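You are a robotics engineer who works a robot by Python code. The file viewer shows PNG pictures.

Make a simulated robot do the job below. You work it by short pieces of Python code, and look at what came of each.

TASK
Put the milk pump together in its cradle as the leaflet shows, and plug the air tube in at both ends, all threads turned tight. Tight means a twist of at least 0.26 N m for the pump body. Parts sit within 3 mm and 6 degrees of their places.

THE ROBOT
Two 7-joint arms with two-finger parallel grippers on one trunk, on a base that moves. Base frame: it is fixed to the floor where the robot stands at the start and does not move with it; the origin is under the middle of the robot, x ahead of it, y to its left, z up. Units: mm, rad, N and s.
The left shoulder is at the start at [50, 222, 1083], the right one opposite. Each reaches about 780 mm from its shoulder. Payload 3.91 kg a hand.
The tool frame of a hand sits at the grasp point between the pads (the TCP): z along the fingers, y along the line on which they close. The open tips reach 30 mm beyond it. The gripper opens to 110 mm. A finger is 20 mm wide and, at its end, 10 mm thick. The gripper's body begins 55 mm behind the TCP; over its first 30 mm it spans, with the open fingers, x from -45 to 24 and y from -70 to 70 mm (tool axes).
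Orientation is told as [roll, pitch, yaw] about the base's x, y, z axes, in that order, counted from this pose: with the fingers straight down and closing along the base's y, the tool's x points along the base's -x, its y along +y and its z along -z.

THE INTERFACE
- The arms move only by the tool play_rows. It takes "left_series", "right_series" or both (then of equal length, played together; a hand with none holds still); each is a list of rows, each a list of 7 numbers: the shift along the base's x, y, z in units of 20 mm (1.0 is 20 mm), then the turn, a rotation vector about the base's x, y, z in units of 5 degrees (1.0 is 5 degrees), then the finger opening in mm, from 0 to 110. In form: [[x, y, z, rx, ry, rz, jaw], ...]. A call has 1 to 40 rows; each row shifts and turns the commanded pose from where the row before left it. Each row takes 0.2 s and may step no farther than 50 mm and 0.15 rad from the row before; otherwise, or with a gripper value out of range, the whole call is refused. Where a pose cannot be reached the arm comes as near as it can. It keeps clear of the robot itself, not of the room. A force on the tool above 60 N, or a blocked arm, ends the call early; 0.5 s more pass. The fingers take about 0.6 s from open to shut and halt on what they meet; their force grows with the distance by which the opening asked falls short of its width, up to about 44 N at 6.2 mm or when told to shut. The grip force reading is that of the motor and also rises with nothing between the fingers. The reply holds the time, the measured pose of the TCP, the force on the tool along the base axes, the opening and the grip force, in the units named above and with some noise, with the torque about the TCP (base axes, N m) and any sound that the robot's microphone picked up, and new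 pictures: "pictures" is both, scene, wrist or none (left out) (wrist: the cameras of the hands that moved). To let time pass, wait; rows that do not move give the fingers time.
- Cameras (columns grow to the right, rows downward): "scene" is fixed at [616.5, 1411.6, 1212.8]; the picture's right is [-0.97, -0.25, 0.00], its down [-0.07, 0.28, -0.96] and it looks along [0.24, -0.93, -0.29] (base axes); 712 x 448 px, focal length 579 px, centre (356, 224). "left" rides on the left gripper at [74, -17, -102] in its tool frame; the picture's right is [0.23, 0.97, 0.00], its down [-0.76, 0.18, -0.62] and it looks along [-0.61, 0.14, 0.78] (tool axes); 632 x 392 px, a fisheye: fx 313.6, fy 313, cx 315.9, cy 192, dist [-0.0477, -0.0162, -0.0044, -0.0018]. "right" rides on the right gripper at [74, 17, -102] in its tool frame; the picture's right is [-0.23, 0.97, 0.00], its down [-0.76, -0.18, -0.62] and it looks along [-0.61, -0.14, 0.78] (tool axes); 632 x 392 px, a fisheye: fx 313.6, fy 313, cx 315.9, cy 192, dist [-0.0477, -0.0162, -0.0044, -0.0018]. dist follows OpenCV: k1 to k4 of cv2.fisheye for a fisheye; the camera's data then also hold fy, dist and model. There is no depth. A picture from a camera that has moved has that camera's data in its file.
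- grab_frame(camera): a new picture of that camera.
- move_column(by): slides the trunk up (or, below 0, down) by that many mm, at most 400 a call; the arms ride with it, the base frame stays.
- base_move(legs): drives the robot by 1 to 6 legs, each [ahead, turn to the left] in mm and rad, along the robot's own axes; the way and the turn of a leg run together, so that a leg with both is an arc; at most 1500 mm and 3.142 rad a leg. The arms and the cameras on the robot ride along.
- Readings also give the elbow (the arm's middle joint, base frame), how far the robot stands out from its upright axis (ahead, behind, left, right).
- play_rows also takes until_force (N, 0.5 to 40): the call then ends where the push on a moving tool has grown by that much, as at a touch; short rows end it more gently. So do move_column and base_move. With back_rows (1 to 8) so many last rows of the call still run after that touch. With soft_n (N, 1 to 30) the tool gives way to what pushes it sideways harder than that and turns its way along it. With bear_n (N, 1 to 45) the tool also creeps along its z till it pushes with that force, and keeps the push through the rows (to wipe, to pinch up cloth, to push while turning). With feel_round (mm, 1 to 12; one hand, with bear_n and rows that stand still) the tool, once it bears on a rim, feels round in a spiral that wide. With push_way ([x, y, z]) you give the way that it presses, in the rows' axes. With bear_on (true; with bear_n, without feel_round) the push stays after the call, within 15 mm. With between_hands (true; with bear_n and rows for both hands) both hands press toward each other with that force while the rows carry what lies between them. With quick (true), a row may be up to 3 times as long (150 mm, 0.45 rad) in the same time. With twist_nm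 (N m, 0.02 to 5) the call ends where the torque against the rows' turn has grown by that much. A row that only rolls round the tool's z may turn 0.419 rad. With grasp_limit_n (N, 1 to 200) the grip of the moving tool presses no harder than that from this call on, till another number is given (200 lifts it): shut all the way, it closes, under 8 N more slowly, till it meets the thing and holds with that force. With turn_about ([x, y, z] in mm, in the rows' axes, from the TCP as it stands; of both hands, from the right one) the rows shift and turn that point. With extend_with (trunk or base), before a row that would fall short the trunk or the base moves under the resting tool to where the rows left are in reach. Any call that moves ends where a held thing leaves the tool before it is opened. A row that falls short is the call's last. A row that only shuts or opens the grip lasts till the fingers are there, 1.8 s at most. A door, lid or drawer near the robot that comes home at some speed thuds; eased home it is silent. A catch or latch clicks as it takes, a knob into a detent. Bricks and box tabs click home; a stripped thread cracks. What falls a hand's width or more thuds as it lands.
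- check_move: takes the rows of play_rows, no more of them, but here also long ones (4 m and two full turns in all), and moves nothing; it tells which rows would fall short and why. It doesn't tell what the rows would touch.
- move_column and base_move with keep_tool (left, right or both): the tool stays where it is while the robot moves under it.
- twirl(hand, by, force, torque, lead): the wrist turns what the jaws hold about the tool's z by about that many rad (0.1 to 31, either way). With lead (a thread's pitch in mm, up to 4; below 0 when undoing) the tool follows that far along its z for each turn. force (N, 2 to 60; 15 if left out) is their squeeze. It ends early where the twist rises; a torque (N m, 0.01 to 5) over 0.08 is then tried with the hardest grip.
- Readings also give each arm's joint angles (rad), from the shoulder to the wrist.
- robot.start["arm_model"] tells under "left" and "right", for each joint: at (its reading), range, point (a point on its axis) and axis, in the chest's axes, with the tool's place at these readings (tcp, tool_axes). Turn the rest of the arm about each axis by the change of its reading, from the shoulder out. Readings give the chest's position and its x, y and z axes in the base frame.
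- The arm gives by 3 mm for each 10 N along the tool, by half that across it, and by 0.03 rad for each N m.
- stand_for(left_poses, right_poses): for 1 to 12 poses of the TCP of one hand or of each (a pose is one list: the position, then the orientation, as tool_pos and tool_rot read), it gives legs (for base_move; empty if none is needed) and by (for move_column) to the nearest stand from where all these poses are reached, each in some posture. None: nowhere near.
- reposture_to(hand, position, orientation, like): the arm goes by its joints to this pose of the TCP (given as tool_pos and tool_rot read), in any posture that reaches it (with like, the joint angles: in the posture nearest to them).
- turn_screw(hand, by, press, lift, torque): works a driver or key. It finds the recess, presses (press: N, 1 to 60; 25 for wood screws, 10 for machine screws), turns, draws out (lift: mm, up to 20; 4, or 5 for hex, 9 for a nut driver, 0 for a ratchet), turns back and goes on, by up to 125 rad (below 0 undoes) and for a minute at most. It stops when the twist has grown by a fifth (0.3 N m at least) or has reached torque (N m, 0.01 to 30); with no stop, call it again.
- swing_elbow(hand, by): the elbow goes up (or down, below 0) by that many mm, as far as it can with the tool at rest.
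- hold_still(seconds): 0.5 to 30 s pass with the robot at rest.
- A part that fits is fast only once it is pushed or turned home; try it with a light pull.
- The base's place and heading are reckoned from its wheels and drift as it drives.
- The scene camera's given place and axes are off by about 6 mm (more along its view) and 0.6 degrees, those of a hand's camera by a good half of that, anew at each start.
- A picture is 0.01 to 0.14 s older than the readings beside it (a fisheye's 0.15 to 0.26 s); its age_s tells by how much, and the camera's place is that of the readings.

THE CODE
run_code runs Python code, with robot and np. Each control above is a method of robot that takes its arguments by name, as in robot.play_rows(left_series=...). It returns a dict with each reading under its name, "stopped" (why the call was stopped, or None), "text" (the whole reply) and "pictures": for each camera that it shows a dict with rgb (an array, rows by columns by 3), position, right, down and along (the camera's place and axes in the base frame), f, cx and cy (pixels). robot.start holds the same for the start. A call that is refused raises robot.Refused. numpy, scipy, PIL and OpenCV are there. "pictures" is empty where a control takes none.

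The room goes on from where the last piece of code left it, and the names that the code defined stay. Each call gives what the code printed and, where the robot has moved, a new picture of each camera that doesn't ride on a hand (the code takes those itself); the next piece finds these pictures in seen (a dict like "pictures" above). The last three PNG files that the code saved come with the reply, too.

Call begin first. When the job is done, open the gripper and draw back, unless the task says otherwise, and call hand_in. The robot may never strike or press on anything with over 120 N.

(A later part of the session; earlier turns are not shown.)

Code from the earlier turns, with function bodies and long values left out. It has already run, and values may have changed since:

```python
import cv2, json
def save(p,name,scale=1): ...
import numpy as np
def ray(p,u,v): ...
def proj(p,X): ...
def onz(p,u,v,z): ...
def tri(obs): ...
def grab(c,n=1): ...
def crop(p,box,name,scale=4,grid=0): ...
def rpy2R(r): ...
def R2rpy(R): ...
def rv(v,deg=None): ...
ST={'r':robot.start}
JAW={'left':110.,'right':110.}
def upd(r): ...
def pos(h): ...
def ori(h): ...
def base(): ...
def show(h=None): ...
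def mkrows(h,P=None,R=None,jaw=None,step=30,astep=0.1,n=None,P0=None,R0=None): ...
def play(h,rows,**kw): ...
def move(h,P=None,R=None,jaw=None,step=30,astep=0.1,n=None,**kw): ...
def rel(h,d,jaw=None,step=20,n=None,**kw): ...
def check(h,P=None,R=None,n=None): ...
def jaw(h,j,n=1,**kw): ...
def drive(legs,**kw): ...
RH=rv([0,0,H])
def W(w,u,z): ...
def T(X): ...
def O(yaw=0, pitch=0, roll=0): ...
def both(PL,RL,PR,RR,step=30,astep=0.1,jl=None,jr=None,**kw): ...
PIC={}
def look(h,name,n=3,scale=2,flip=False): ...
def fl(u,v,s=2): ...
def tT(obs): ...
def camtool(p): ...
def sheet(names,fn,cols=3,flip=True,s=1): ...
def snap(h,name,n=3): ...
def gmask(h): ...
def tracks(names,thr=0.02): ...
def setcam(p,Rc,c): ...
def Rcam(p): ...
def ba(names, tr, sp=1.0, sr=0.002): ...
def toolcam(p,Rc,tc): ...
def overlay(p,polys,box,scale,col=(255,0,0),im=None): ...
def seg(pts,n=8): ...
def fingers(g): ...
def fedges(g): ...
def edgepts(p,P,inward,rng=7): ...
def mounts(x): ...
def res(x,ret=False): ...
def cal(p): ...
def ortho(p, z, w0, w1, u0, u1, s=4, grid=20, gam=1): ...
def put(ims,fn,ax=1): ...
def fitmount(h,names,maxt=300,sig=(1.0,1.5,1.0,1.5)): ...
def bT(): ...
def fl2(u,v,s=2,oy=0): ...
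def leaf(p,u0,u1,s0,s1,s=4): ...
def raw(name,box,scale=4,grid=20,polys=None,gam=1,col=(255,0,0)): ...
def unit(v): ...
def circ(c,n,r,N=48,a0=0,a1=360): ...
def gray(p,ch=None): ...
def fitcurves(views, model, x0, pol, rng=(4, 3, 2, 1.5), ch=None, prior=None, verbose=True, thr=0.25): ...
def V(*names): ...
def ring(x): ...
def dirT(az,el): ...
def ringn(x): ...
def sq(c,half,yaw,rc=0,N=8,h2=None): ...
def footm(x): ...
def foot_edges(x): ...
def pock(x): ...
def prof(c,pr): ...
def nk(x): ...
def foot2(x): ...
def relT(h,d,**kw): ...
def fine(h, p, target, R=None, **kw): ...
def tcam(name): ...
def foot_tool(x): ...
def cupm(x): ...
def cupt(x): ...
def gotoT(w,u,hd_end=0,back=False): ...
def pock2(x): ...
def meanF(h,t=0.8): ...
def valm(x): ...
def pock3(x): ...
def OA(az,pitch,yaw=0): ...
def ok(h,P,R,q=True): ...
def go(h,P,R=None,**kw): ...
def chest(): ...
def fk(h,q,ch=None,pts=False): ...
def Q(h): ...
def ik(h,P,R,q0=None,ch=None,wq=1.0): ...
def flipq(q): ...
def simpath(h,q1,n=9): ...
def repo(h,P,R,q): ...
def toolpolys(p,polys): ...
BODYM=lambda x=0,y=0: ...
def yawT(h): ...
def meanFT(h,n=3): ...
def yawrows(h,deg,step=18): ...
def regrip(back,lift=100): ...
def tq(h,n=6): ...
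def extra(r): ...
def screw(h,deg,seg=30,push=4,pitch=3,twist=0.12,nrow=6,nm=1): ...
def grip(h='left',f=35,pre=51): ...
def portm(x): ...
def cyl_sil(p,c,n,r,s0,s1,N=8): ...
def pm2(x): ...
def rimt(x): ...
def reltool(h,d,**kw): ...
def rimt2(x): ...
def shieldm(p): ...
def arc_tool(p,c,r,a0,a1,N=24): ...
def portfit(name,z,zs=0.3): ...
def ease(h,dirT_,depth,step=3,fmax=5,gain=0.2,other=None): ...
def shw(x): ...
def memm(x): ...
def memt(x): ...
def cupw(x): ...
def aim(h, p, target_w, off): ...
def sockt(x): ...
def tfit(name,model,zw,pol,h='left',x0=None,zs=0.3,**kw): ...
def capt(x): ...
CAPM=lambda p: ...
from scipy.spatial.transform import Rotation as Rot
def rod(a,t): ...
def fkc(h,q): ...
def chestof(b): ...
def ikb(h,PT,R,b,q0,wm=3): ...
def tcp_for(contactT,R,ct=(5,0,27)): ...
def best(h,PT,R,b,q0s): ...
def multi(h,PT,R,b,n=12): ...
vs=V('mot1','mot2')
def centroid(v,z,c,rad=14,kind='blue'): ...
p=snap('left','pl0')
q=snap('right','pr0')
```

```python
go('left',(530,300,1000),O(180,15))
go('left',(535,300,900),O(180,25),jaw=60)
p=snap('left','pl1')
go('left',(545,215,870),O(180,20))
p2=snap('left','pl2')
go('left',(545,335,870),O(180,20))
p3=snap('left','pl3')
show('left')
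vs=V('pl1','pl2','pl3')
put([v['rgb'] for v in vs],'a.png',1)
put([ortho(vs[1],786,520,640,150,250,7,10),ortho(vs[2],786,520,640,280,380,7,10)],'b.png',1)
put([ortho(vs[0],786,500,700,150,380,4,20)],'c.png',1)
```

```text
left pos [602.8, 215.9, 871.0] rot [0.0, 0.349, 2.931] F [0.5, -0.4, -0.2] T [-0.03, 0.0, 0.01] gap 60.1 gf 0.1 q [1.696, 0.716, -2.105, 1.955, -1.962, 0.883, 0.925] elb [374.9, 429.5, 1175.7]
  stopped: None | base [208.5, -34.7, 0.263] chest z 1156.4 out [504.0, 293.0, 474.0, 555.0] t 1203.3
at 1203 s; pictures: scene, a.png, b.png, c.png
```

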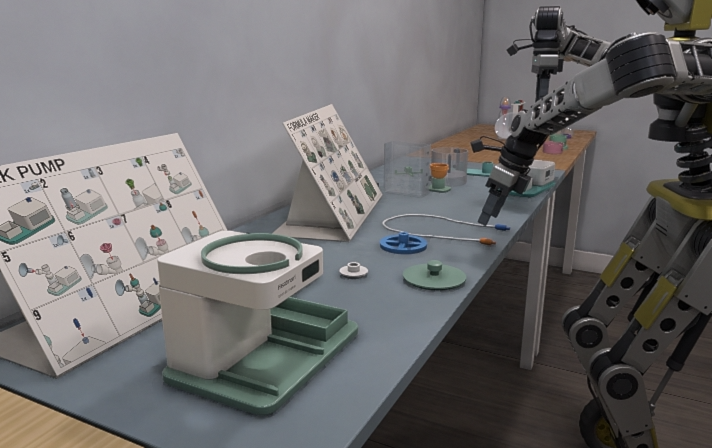

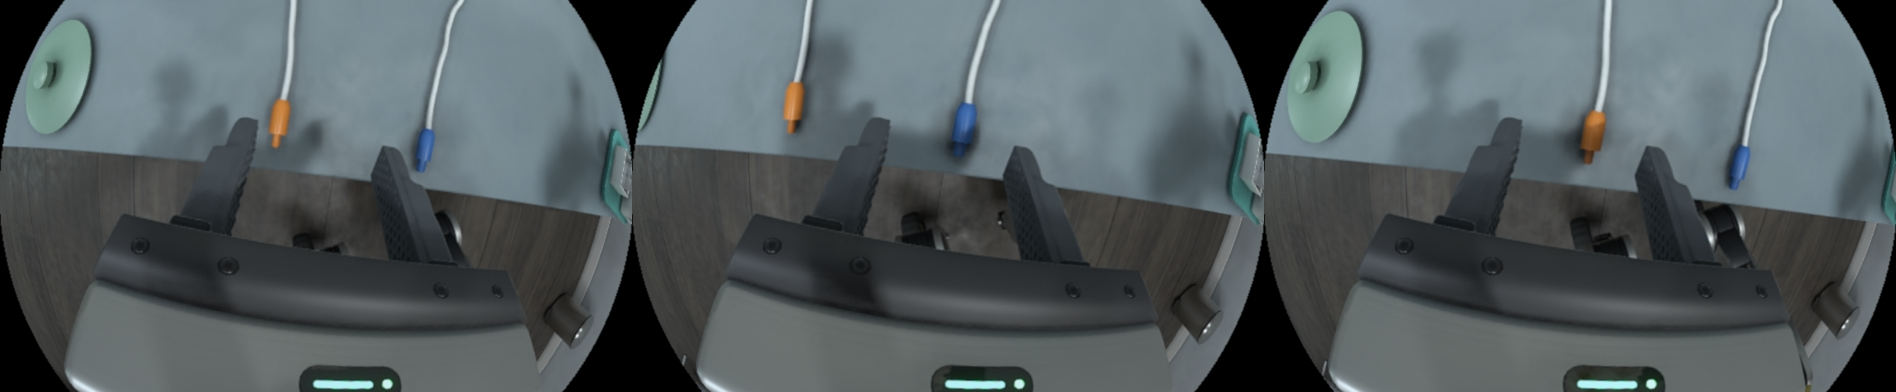

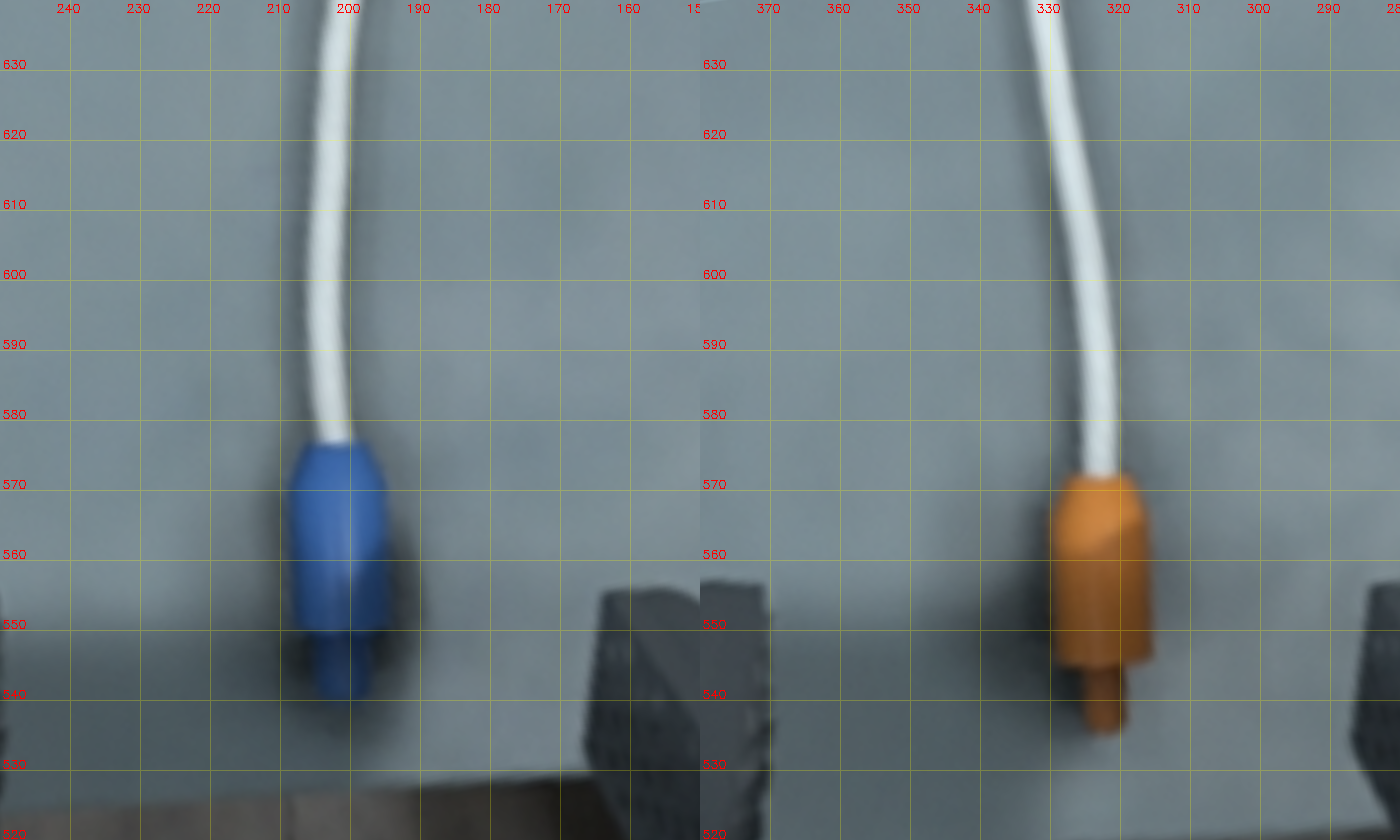

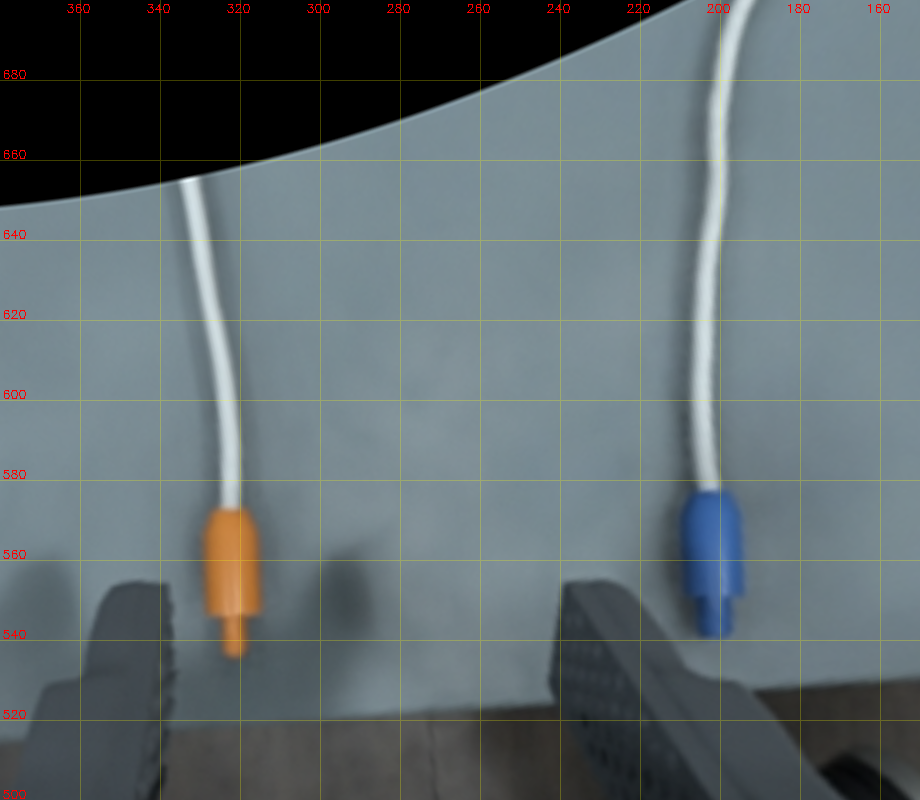

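```python
RO=OA(2,-20,180)
go('left',(568,322.5,850),RO,jaw=32)
go('left',(565.8,322.5,832),RO)
p=cal(snap('left','po1')); print(T(p['tp2']))
def plugpolys(sh,d,rp):
    # sh: shoulder centre (world), d: unit vector toward the pin tip
    return [circ(sh,d,7),circ(sh-20*d,d,7),circ(sh-27*d,d,4.5),circ(sh+10*d,d,rp)]
d0=-dirT(2,0)
put([raw('po1',(260,70,380,190),6,polys=plugpolys(np.array(W(545,322,787)),d0,3)),ortho(p,787,520,600,290,350,9,10)],'a.png',1)
```

```text
[566.66 320.28 830.92]
at 1207 s; pictures: scene, a.png
```

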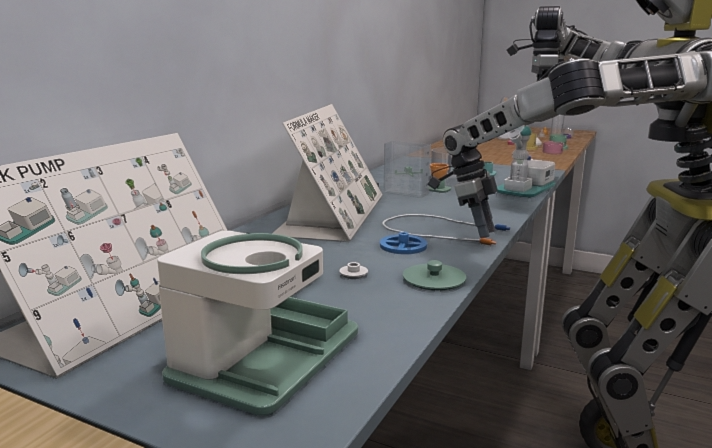

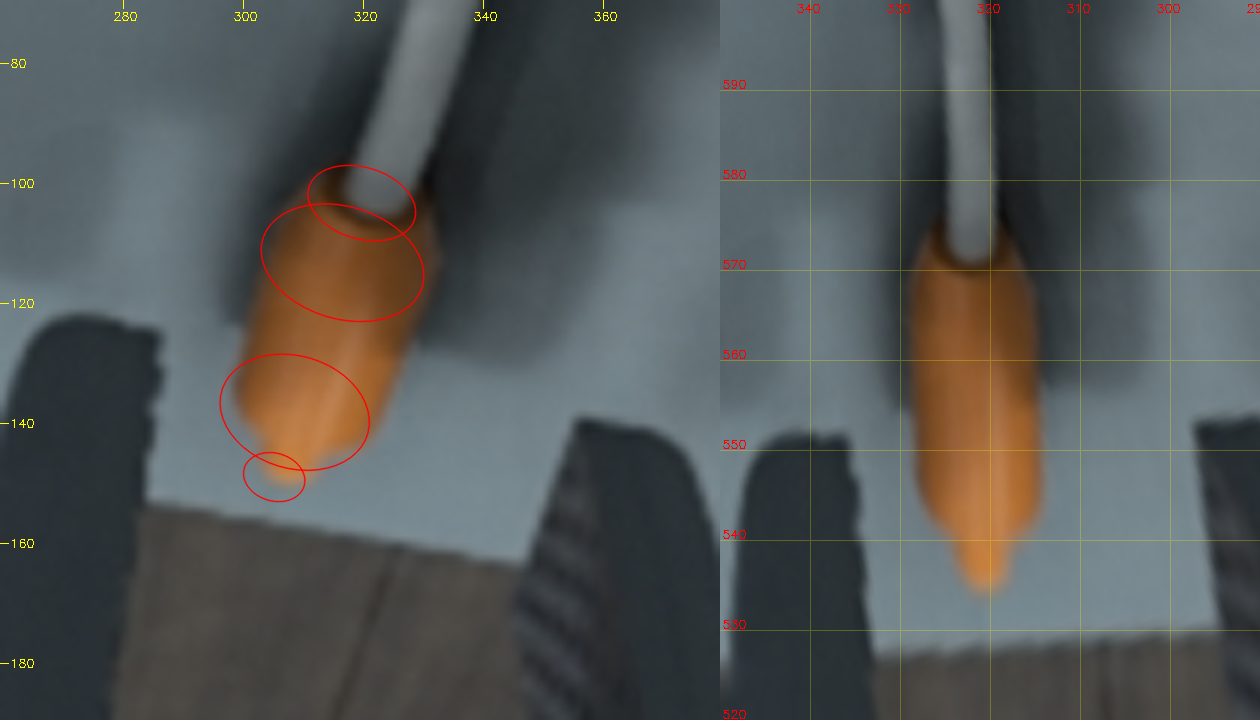

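```python
tgt=T(pos('left'))
go('left',(566.2,323.0,818),RO,jaw=26)
p=cal(snap('left','po2')); print(T(p['tp2']))
r=ease('left',(0,0,-1),9,step=1,fmax=1.5)
p=cal(snap('left','po3')); print(T(p['tp2']))
put([ortho(cal(PIC['po2']),787,520,600,290,350,9,10),ortho(p,787,520,600,290,350,9,10)],'a.png',1)
```

```text
[565.43 324.17 815.56]
cmd 1.0 meas -0.9 push 0.2 lat [-0.27 -0.5   0.  ] Tq [-0.01 -0.02  0.  ] 
cmd 2.0 meas -0.2 push 0.1 lat [0.23 0.04 0.  ] Tq [0.04 0.02 0.  ] 
cmd 3.0 meas 1.9 push -0.3 lat [ 0.05 -0.32  0.  ] Tq [-0.01  0.01  0.01] 
cmd 4.0 meas 2.7 push 0.3 lat [0.01 0.09 0.  ] Tq [ 0.01  0.02 -0.02] 
cmd 5.0 meas 2.8 push -0.1 lat [ 0.09 -0.1   0.  ] Tq [ 0.01  0.01 -0.02] 
cmd 6.0 meas 2.7 push 0.1 lat [0.07 0.22 0.  ] Tq [-0.01 -0.01  0.01] 
cmd 7.0 meas 2.8 push 5.0 lat [-1.18  0.07  0.  ] Tq [0.05 0.03 0.02] 
[565.85 324.23 811.38]
at 1218 s; pictures: scene, a.png
```

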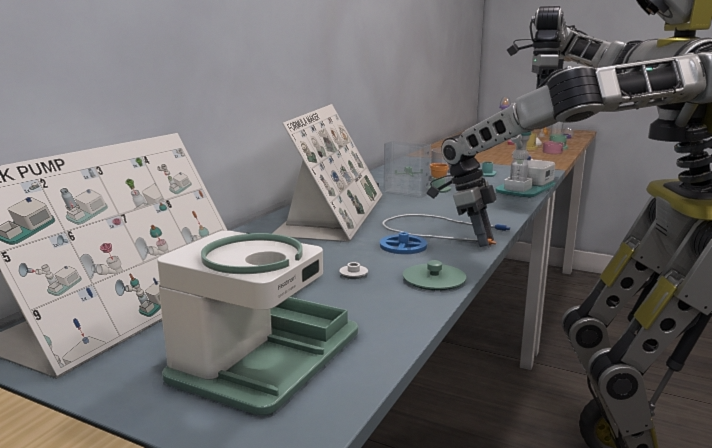

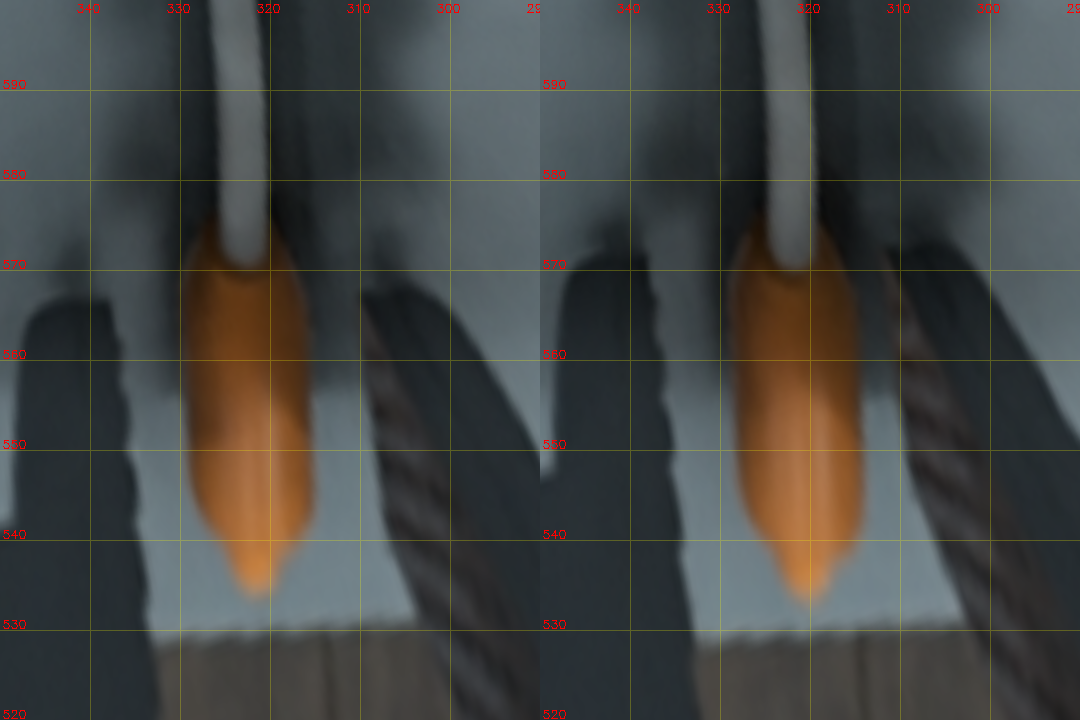

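```python
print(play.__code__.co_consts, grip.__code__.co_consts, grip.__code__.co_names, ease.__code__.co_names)
def nudge(h,dT,n=2,**kw):
    d=RH@np.array(dT,float)/20
    rows=[[d[0],d[1],d[2],0,0,0,JAW[h]]]+[[0,0,0,0,0,0,JAW[h]]]*n
    r=upd(robot.play_rows(**{h+'_series':[[float(a) for a in row] for row in rows]},**kw)); 
    return r
r=nudge('left',(0,-1.8,2.0)); print(meanF('left'),T(pos('left')))
r=grip('left',40,20); show('left'); print(meanF('left'))
p=cal(snap('left','po4')); print(T(p['tp2']))
put([raw('po4',(260,70,380,190),6),ortho(p,787,520,600,290,350,9,10)],'a.png',1)
```

```text
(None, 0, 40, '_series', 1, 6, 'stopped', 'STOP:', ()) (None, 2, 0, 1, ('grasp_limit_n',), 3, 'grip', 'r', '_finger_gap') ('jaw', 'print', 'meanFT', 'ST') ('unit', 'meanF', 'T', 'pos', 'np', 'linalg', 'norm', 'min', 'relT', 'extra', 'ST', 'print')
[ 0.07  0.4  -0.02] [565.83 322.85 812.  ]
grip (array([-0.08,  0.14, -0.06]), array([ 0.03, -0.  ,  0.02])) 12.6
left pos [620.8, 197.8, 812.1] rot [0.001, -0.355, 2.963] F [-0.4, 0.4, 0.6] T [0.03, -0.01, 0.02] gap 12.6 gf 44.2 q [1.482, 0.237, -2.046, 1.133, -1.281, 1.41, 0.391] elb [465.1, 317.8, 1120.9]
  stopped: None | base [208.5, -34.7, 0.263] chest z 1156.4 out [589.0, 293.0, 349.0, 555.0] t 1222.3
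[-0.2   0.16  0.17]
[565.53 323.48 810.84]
at 1224 s; pictures: scene, a.png
```

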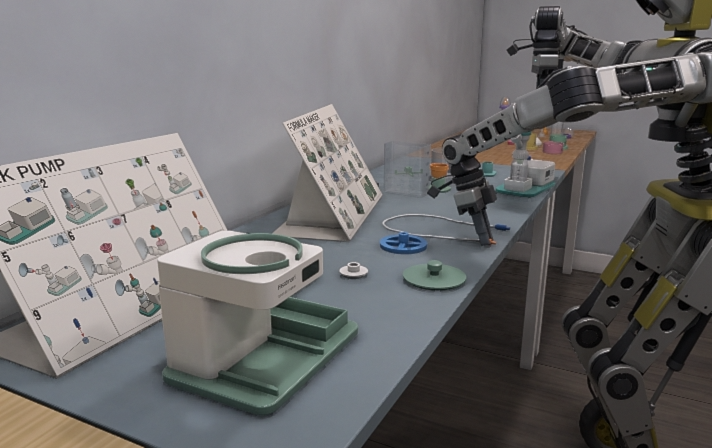

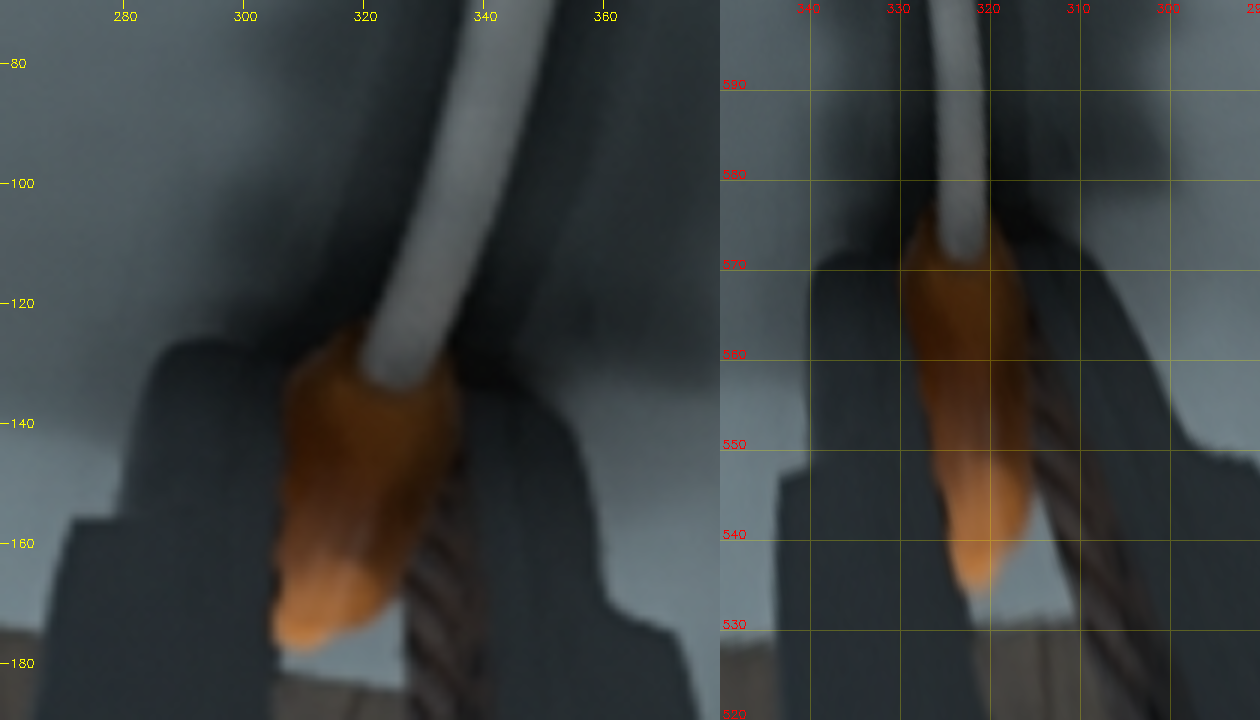

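```python
go('left',(566,335,850),RO,step=10)
go('left',(560,385,870),RO,step=10)
p=cal(snap('left','po5')); show('left')
go('right',(520,60,1060),O(180,0))
go('right',(545,195,900),O(182,15),jaw=32)
q=cal(snap('right','pb0')); show('right')
put([p['rgb'],q['rgb']],'a.png',1)
put([raw('po5',(260,70,380,190),6),ortho(q,787,520,640,150,250,6,10)],'b.png',1)
```

```text
left pos [627.9, 259.4, 872.2] rot [0.001, -0.346, 2.971] F [-0.6, 0.2, -0.1] T [-0.02, 0.0, -0.04] gap 12.6 gf 43.4 q [1.602, 0.374, -2.039, 1.169, -1.246, 1.497, 0.281] elb [444.6, 355.1, 1161.4]
  stopped: None | base [208.5, -34.7, 0.263] chest z 1160.0 out [613.0, 293.0, 388.0, 555.0] t 1227.5
right pos [575.5, 75.3, 898.7] rot [0.007, 0.26, 2.962] F [0.5, 0.3, -0.3] T [0.0, 0.03, -0.03] gap 31.6 gf 0.1 q [1.679, 0.108, -1.941, 1.806, 1.372, -1.351, -0.956] elb [604.7, -174.0, 1184.9]
  stopped: None | base [208.5, -34.7, 0.265] chest z 1161.9 out [613.0, 293.0, 388.0, 297.0] t 1231.8
at 1232 s; pictures: scene, a.png, b.png
```

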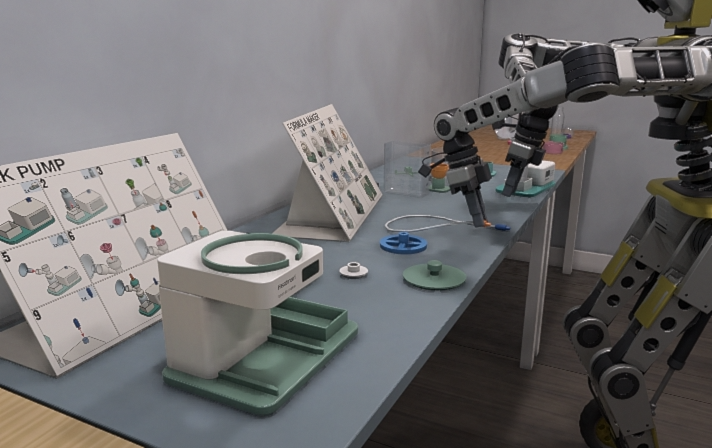

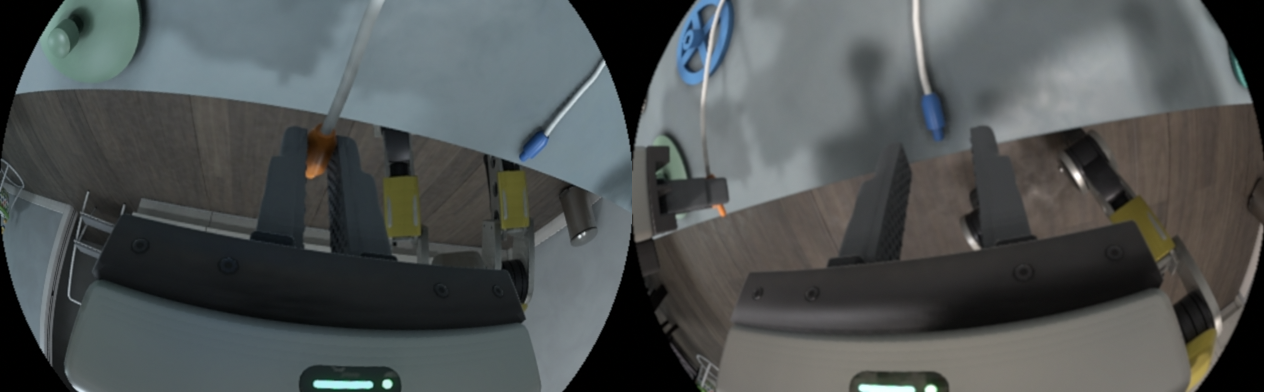

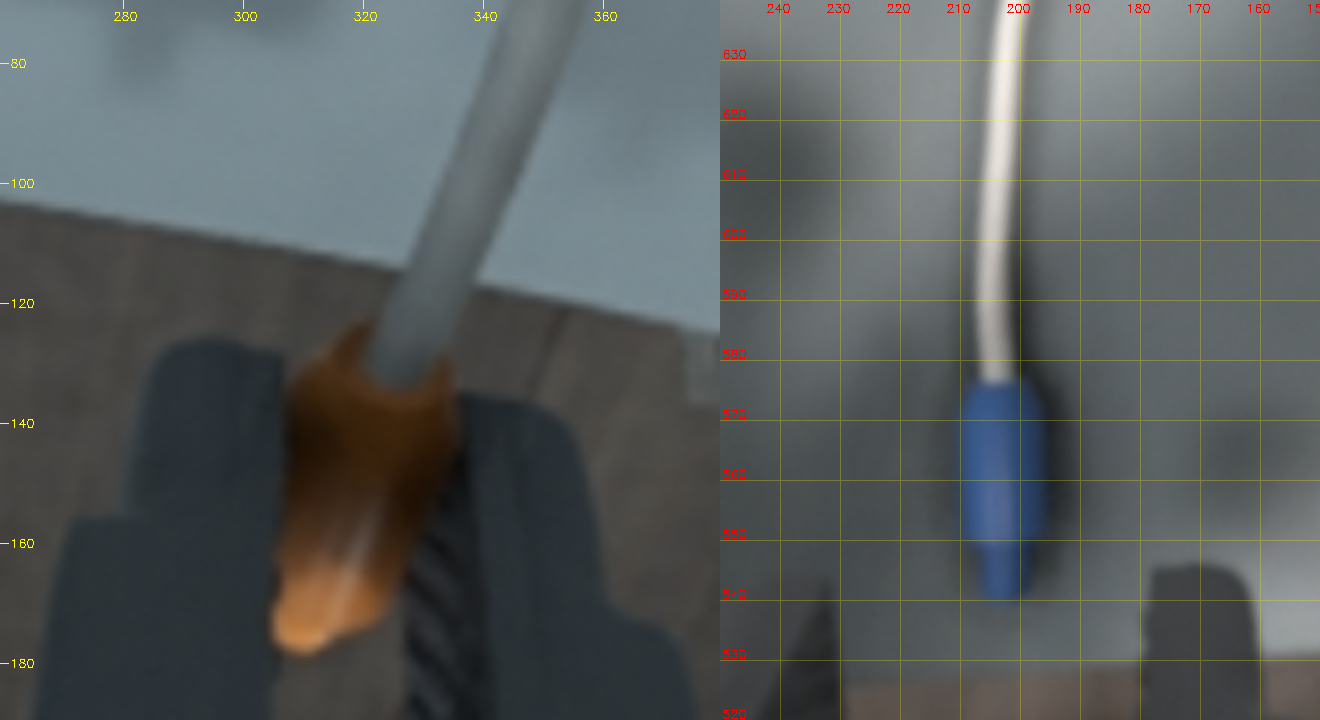

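```python
def armpts(h):
    r=ST['r']; c=np.array(r['chest position']); Rc=np.array(r['chest axes']).T
    P,R,pts=fkc(h,Q(h)); return np.array([T(c+Rc@x) for x in [pts[1],pts[3],pts[5],P-55*R[:,2]]])
def segd(a,b,x):
    t=np.clip((x-a)@(b-a)/((b-a)@(b-a)),0,1); return np.linalg.norm(a+t*(b-a)-x)
def clear(h):
    A=armpts(h); out=[]
    for c,r in [((641,-85,985),52),((632,-184,975),30)]:
        out.append(round(min(segd(A[i],A[i+1],np.array(c,float)) for i in range(3))-r))
    print(h,'elbow',np.round(A[1]),'wrist',np.round(A[2]),'axis-to-shield/cap',out)
clear('right')
go('right',(560,202,900),OA(2,0,180)); clear('right')
go('right',(570,202,890),RO); clear('right')
go('right',(570,202,860),RO); clear('right'); show('right')
```

```text
right elbow [ 627.  -43. 1187.] wrist [ 497.  192. 1082.] axis-to-shield/cap [152, 214]
right elbow [ 637.  -65. 1166.] wrist [ 558.  202. 1090.] axis-to-shield/cap [128, 190]
right elbow [ 640.  -78. 1128.] wrist [ 634.  204. 1068.] axis-to-shield/cap [90, 156]
right elbow [ 635.  -73. 1112.] wrist [ 634.  207. 1038.] axis-to-shield/cap [74, 146]
right pos [598.1, 79.1, 860.0] rot [0.007, -0.351, 2.965] F [0.0, 0.5, 0.5] T [-0.02, 0.01, 0.0] gap 31.6 gf 0.1 q [1.398, 0.213, -1.754, 1.351, 1.812, -1.33, -1.621] elb [606.2, -205.4, 1110.1]
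  stopped: None | base [208.5, -34.7, 0.263] chest z 1166.0 out [613.0, 293.0, 387.0, 331.0] t 1234.8
at 1235 s; pictures: scene
```

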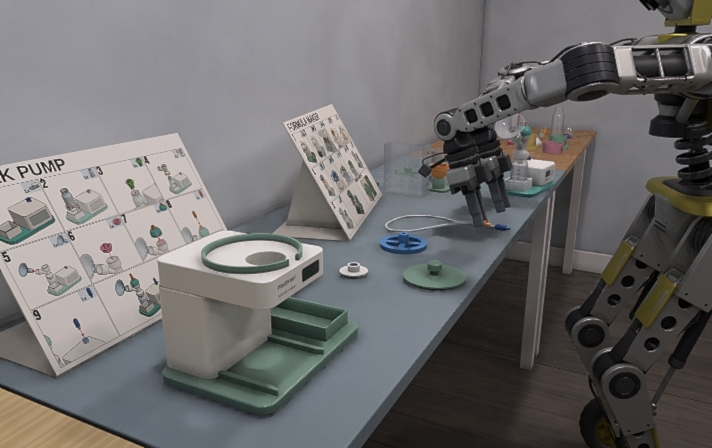

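```python
r=upd(robot.swing_elbow(hand='right',by=100)); print(ST['r']['stopped']); clear('right'); show('right')
print(ST['r']['trunk travel left (down, up)'])
s=grab('scene')
im=np.array(s['rgb'])[0:260,380:640]
put([cv2.resize(im,None,fx=4,fy=4,interpolation=cv2.INTER_CUBIC)],'a.png',1)
```

```text
None
right elbow [ 617.  -25. 1208.] wrist [ 635.  207. 1037.] axis-to-shield/cap [164, 236]
right pos [598.6, 79.6, 860.0] rot [0.008, -0.349, 2.967] F [0.0, 0.3, -0.2] T [-0.03, 0.0, 0.02] gap 31.6 gf 0.0 q [1.765, 0.026, -2.334, 1.353, 2.436, -0.97, -1.861] elb [595.4, -156.1, 1209.3]
  stopped: None | base [208.5, -34.7, 0.263] chest z 1164.5 out [614.0, 293.0, 387.0, 293.0] t 1236.2
[-408.0, 75.0]
at 1236 s; pictures: scene, a.png
```

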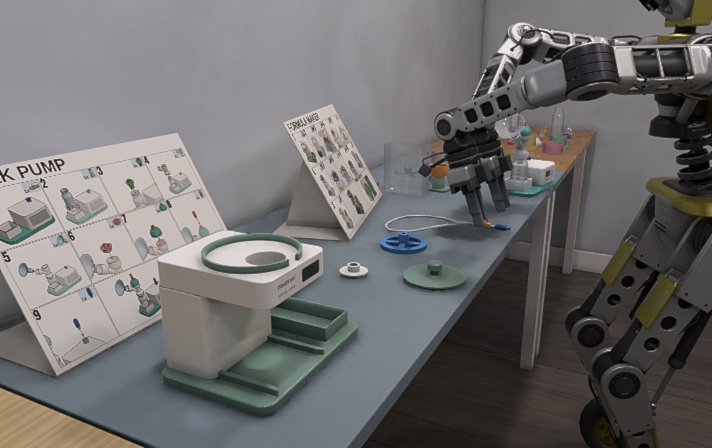

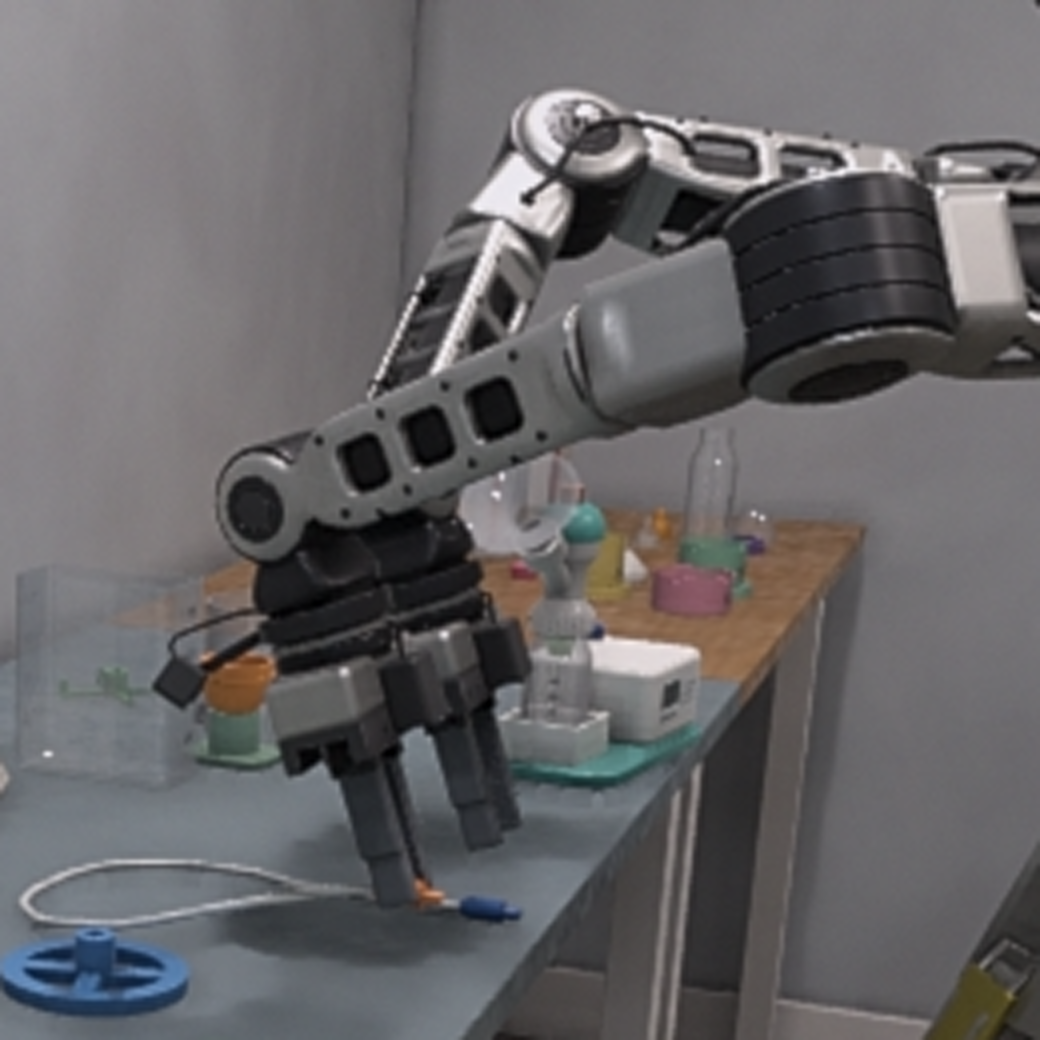

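```python
go('right',(570.3,202.6,845),RO); clear('right')
go('right',(570.3,202.6,830),RO); clear('right')
q=cal(snap('right','pb1')); print(T(q['tp2']))
put([raw('pb1',(260,70,380,190),6),ortho(q,787,520,600,170,230,9,10)],'a.png',1)
```

```text
right elbow [ 619.  -29. 1190.] wrist [ 635.  206. 1023.] axis-to-shield/cap [149, 222]
right elbow [ 624.  -35. 1173.] wrist [ 636.  203. 1010.] axis-to-shield/cap [132, 208]
[569.93 201.01 830.12]
at 1239 s; pictures: scene, a.png
```

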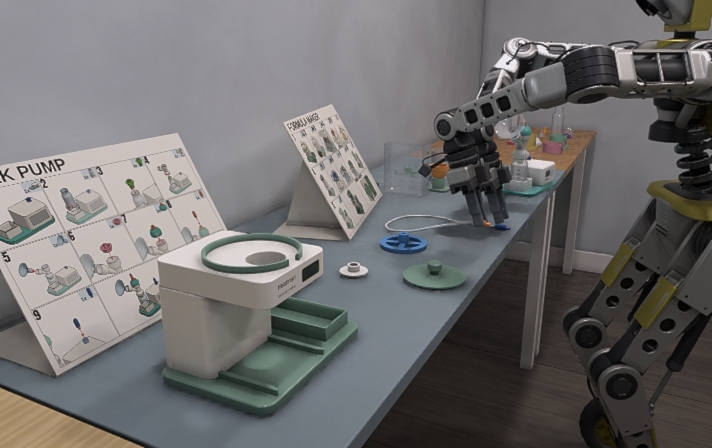

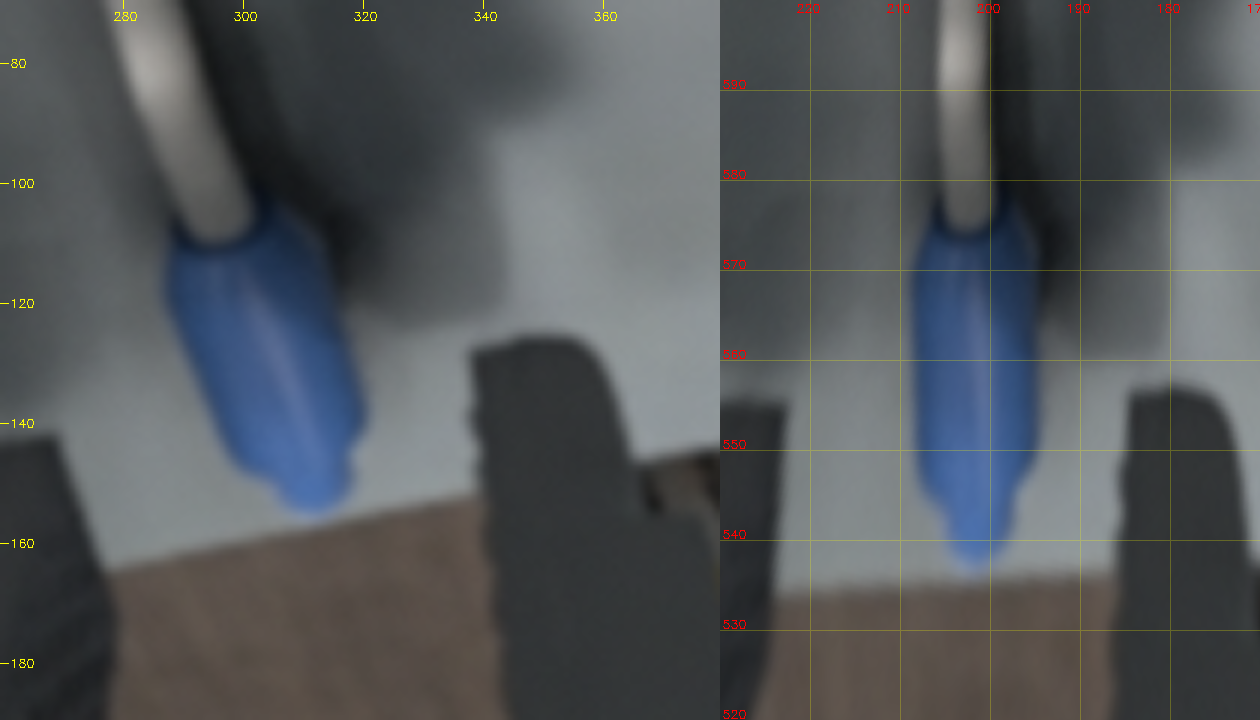

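```python
JAW['right']=26
nudge('right',(-0.5,0.8,-13)); clear('right'); print(T(pos('right')))
f0=meanF('right')
for i in range(9):
    nudge('right',(0,0,-1),n=1); f=meanF('right',0.5)-f0; print(np.round(T(pos('right')),1),np.round(f,2),np.round(ST['r']['right_elbow'][2]))
    if f[2]>1.2 or ST['r']['right_elbow'][2]<1125: break
q=cal(snap('right','pb2')); print(T(q['tp2'])); clear('right')
put([raw('pb2',(260,70,380,190),6),ortho(q,787,520,600,170,230,9,10)],'a.png',1)
```

```text
right elbow [ 623.  -34. 1157.] wrist [633. 206. 997.] axis-to-shield/cap [120, 196]
[569.21 204.35 818.5 ]
[570.9 202.3 817.6] [ 0.32 -0.01  0.  ] 1150.0
[571.1 203.6 816.5] [-0.02 -0.21 -0.22] 1144.0
[572.3 201.8 815.1] [ 0.15 -0.34  0.39] 1144.0
[571.  202.5 813.8] [-0.2   0.12  0.47] 1146.0
[572.1 202.  813.4] [-0.09  0.12 -0.29] 1145.0
[571.2 201.9 811.6] [ 0.14  0.45 -0.01] 1143.0
[571.3 201.9 811.5] [-0.19 -0.55  2.71] 1143.0
[570.72 202.14 811.58]
right elbow [ 627.  -41. 1145.] wrist [636. 204. 992.] axis-to-shield/cap [108, 185]
at 1248 s; pictures: scene, a.png
```

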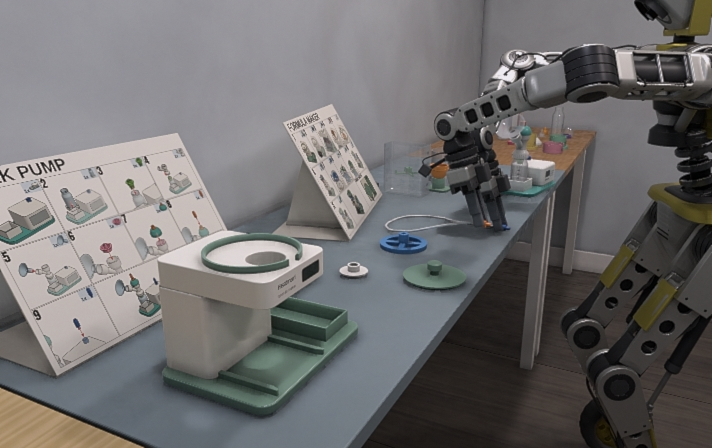

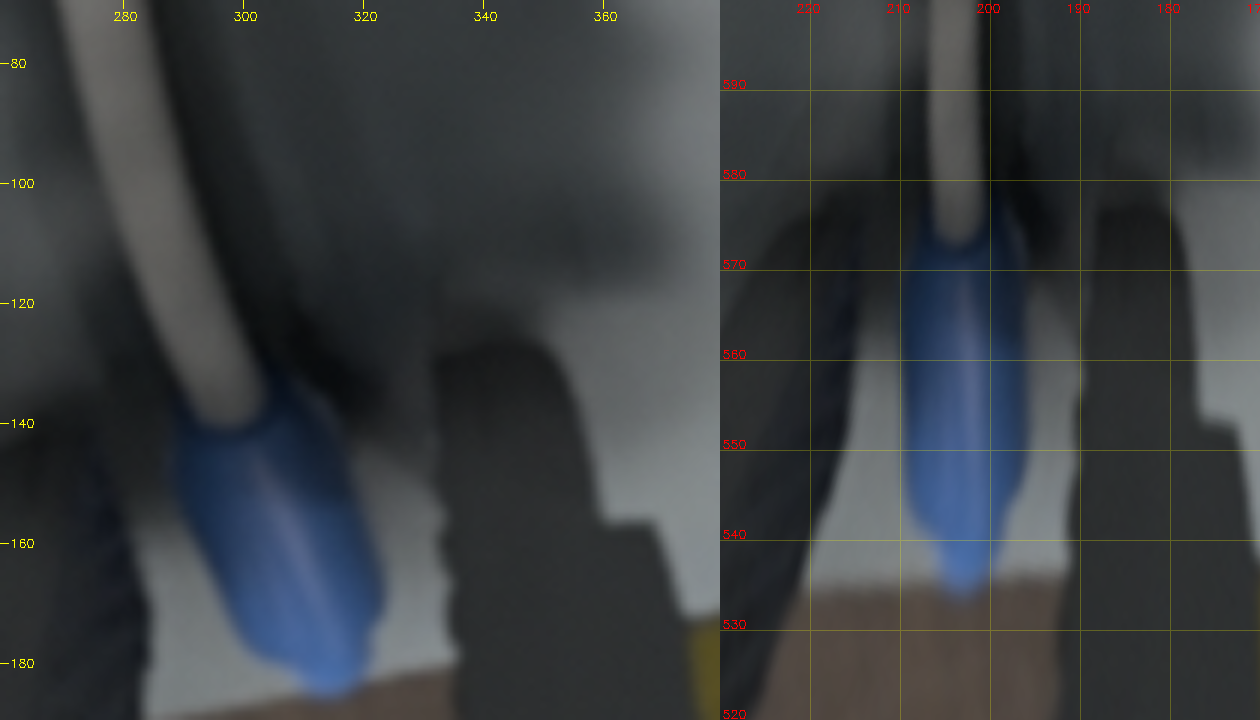

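```python
nudge('right',(-1,0.5,1.3)); print(meanF('right')-f0)
r=grip('right',40,20); show('right'); clear('right')
q=cal(snap('right','pb3')); print(T(q['tp2']))
go('right',(572,200,845),RO,step=10); clear('right')
go('right',(562,180,872),RO,step=10); clear('right')
q=cal(snap('right','pb4')); show('right')
put([raw('pb3',(260,70,380,200),6),raw('pb4',(260,70,380,200),6)],'a.png',1)
```

```text
[ 0.13 -0.07  0.14]
grip (array([-0.05,  0.03,  0.18]), array([ 0.01,  0.03, -0.02])) 12.9
right pos [600.0, 79.8, 811.8] rot [0.003, -0.343, 2.959] F [-0.4, -0.3, 0.1] T [0.02, 0.03, -0.02] gap 12.9 gf 43.8 q [1.604, 0.089, -2.185, 1.307, 2.192, -1.028, -1.768] elb [603.8, -168.1, 1143.8]
  stopped: None | base [208.5, -34.7, 0.263] chest z 1145.9 out [613.0, 293.0, 388.0, 303.0] t 1252.4
right elbow [ 627.  -40. 1144.] wrist [635. 205. 991.] axis-to-shield/cap [108, 185]
[570.39 203.1  811.28]
right elbow [ 631.  -50. 1166.] wrist [ 638.  201. 1023.] axis-to-shield/cap [123, 195]
right elbow [ 636.  -68. 1193.] wrist [ 626.  183. 1051.] axis-to-shield/cap [138, 208]
right pos [586.9, 60.3, 871.5] rot [-0.002, -0.353, 2.97] F [0.1, -1.0, -0.9] T [-0.01, -0.02, -0.04] gap 12.9 gf 43.7 q [1.723, 0.192, -2.15, 1.504, 2.194, -1.047, -1.702] elb [608.5, -200.8, 1190.9]
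  stopped: None | base [208.5, -34.7, 0.265] chest z 1159.2 out [613.0, 293.0, 386.0, 331.0] t 1256.3
at 1256 s; pictures: scene, a.png
```

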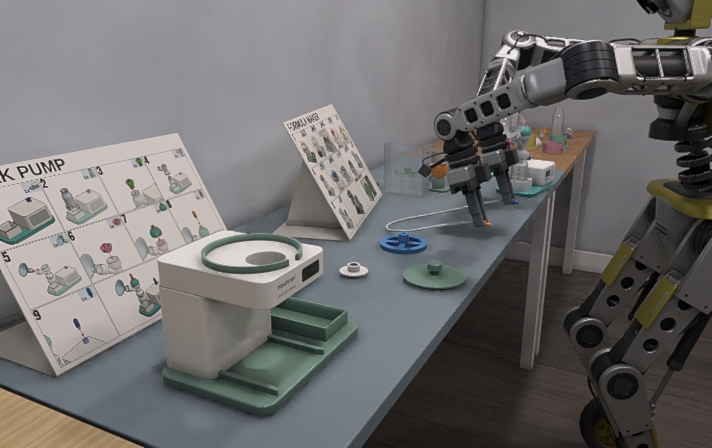

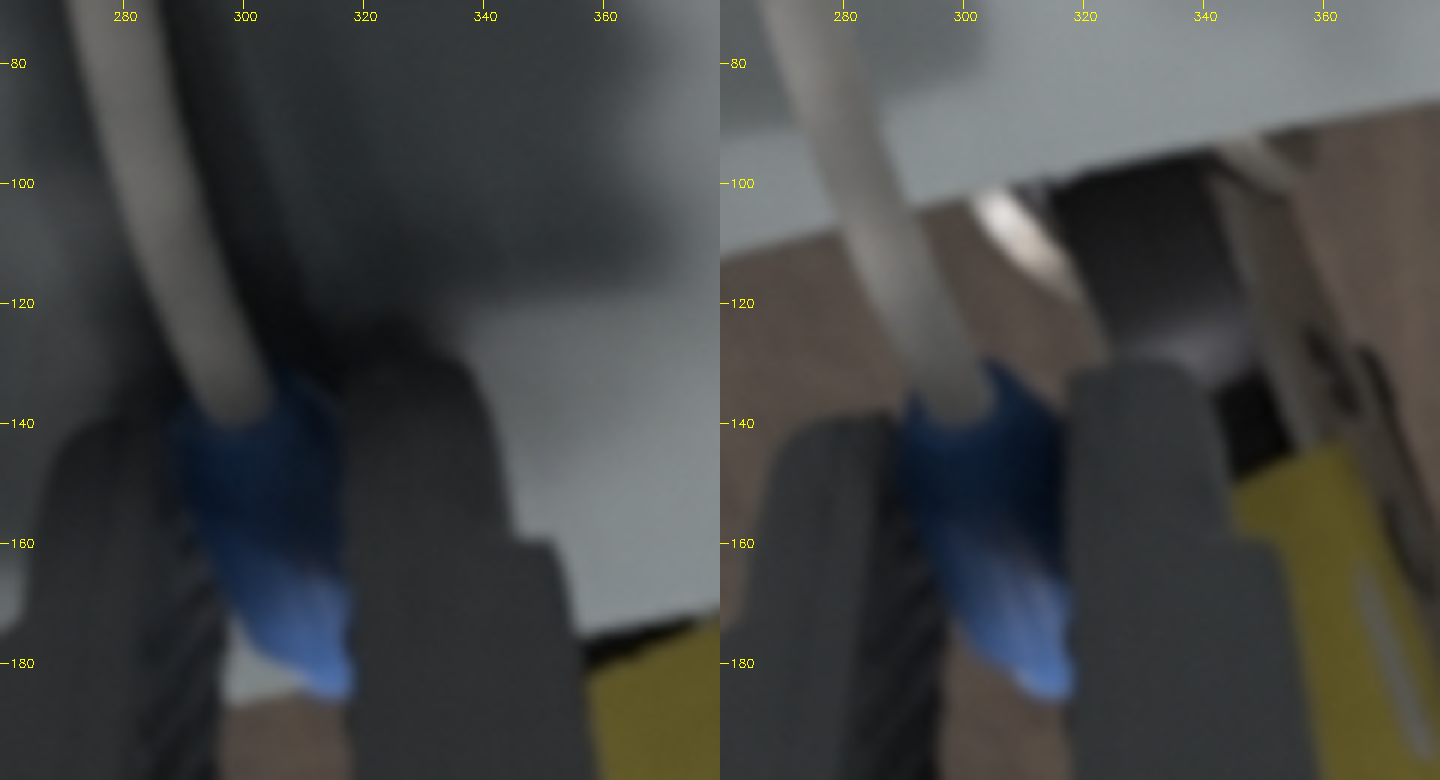

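```python
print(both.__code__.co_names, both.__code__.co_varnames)
def go2(PL,RL,PR,RR,step=20,astep=0.07):
    rows={}
    d={}
    for h,P,R in (('left',PL,RL),('right',PR,RR)):
        dp=np.array(W(*P))-pos(h); dr=Rot.from_matrix(R@ori(h).T).as_rotvec(); d[h]=(dp,dr)
    n=int(max(2,max(np.ceil(np.linalg.norm(v[0])/step) for v in d.values()),max(np.ceil(np.linalg.norm(v[1])/astep) for v in d.values())))
    for h in d: rows[h+'_series']=[[float(x) for x in np.r_[d[h][0]/n/20,np.degrees(d[h][1])/n/5,JAW[h]]]]*n
    c=robot.check_move(**rows); 
    txt=c['text']
    if 'short' in txt and 'no row' not in txt.lower(): print(txt[:700]); 
    return rows,txt
rows,txt=go2((530,360,990),OA(5,5,180),(540,150,990),OA(5,5,180)); print(txt[:600], JAW)
```

```text
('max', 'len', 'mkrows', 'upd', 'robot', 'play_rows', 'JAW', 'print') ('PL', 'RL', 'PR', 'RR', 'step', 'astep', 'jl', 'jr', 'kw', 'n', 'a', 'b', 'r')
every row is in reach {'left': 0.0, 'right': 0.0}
at 1256 s; pictures: scene
```

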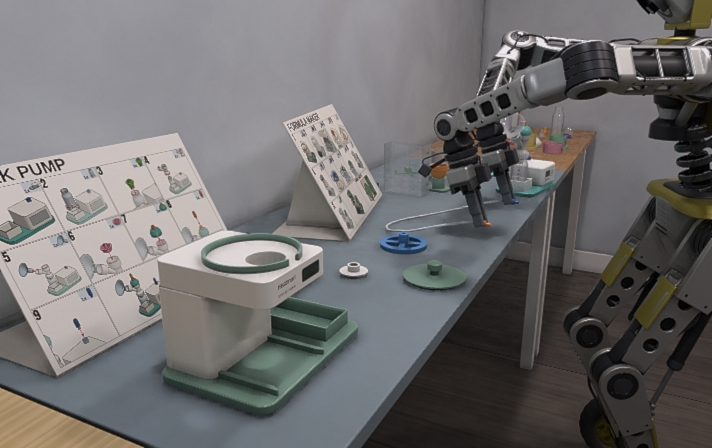

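```python
def run2(PL,RL,PR,RR,**kw):
    rows,txt=go2(PL,RL,PR,RR,**kw)
    if not txt.startswith('every row is in reach'): raise Exception(txt[:500])
    r=upd(robot.play_rows(**rows)); extra(ST['r'])
    if ST['r']['stopped']: raise Exception(ST['r']['stopped'])
def scn(box=(0,260,380,640),s=4):
    sc=grab('scene'); im=np.array(sc['rgb'])[box[0]:box[1],box[2]:box[3]]
    return cv2.resize(im,None,fx=s,fy=s,interpolation=cv2.INTER_CUBIC)
run2((530,360,990),OA(5,5,180),(540,150,990),OA(5,5,180)); clear('right'); show('left'); show('right')
put([scn()],'a.png',1)
```

```text
right elbow [ 584.  -89. 1334.] wrist [ 522.  147. 1181.] axis-to-shield/cap [212, 287]
left pos [594.5, 242.7, 988.5] rot [-0.002, 0.083, 3.014] F [0.3, 0.0, 0.1] T [0.0, -0.01, 0.04] gap 12.6 gf 43.9 q [1.96, 0.721, -2.005, 1.847, -1.384, 1.269, 0.653] elb [362.9, 426.6, 1241.0]
  stopped: None | base [208.5, -34.7, 0.265] chest z 1158.8 out [536.0, 293.0, 475.0, 324.0] t 1258.1
right pos [560.5, 33.4, 992.2] rot [-0.004, 0.094, 3.022] F [0.8, -0.8, -0.3] T [-0.02, 0.06, -0.03] gap 12.9 gf 44.0 q [2.241, 0.175, -2.166, 1.974, 2.004, -0.997, -1.272] elb [550.9, -209.8, 1335.5]
  stopped: None | base [208.5, -34.7, 0.265] chest z 1158.8 out [536.0, 293.0, 475.0, 324.0] t 1258.1
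at 1258 s; pictures: scene, a.png
```

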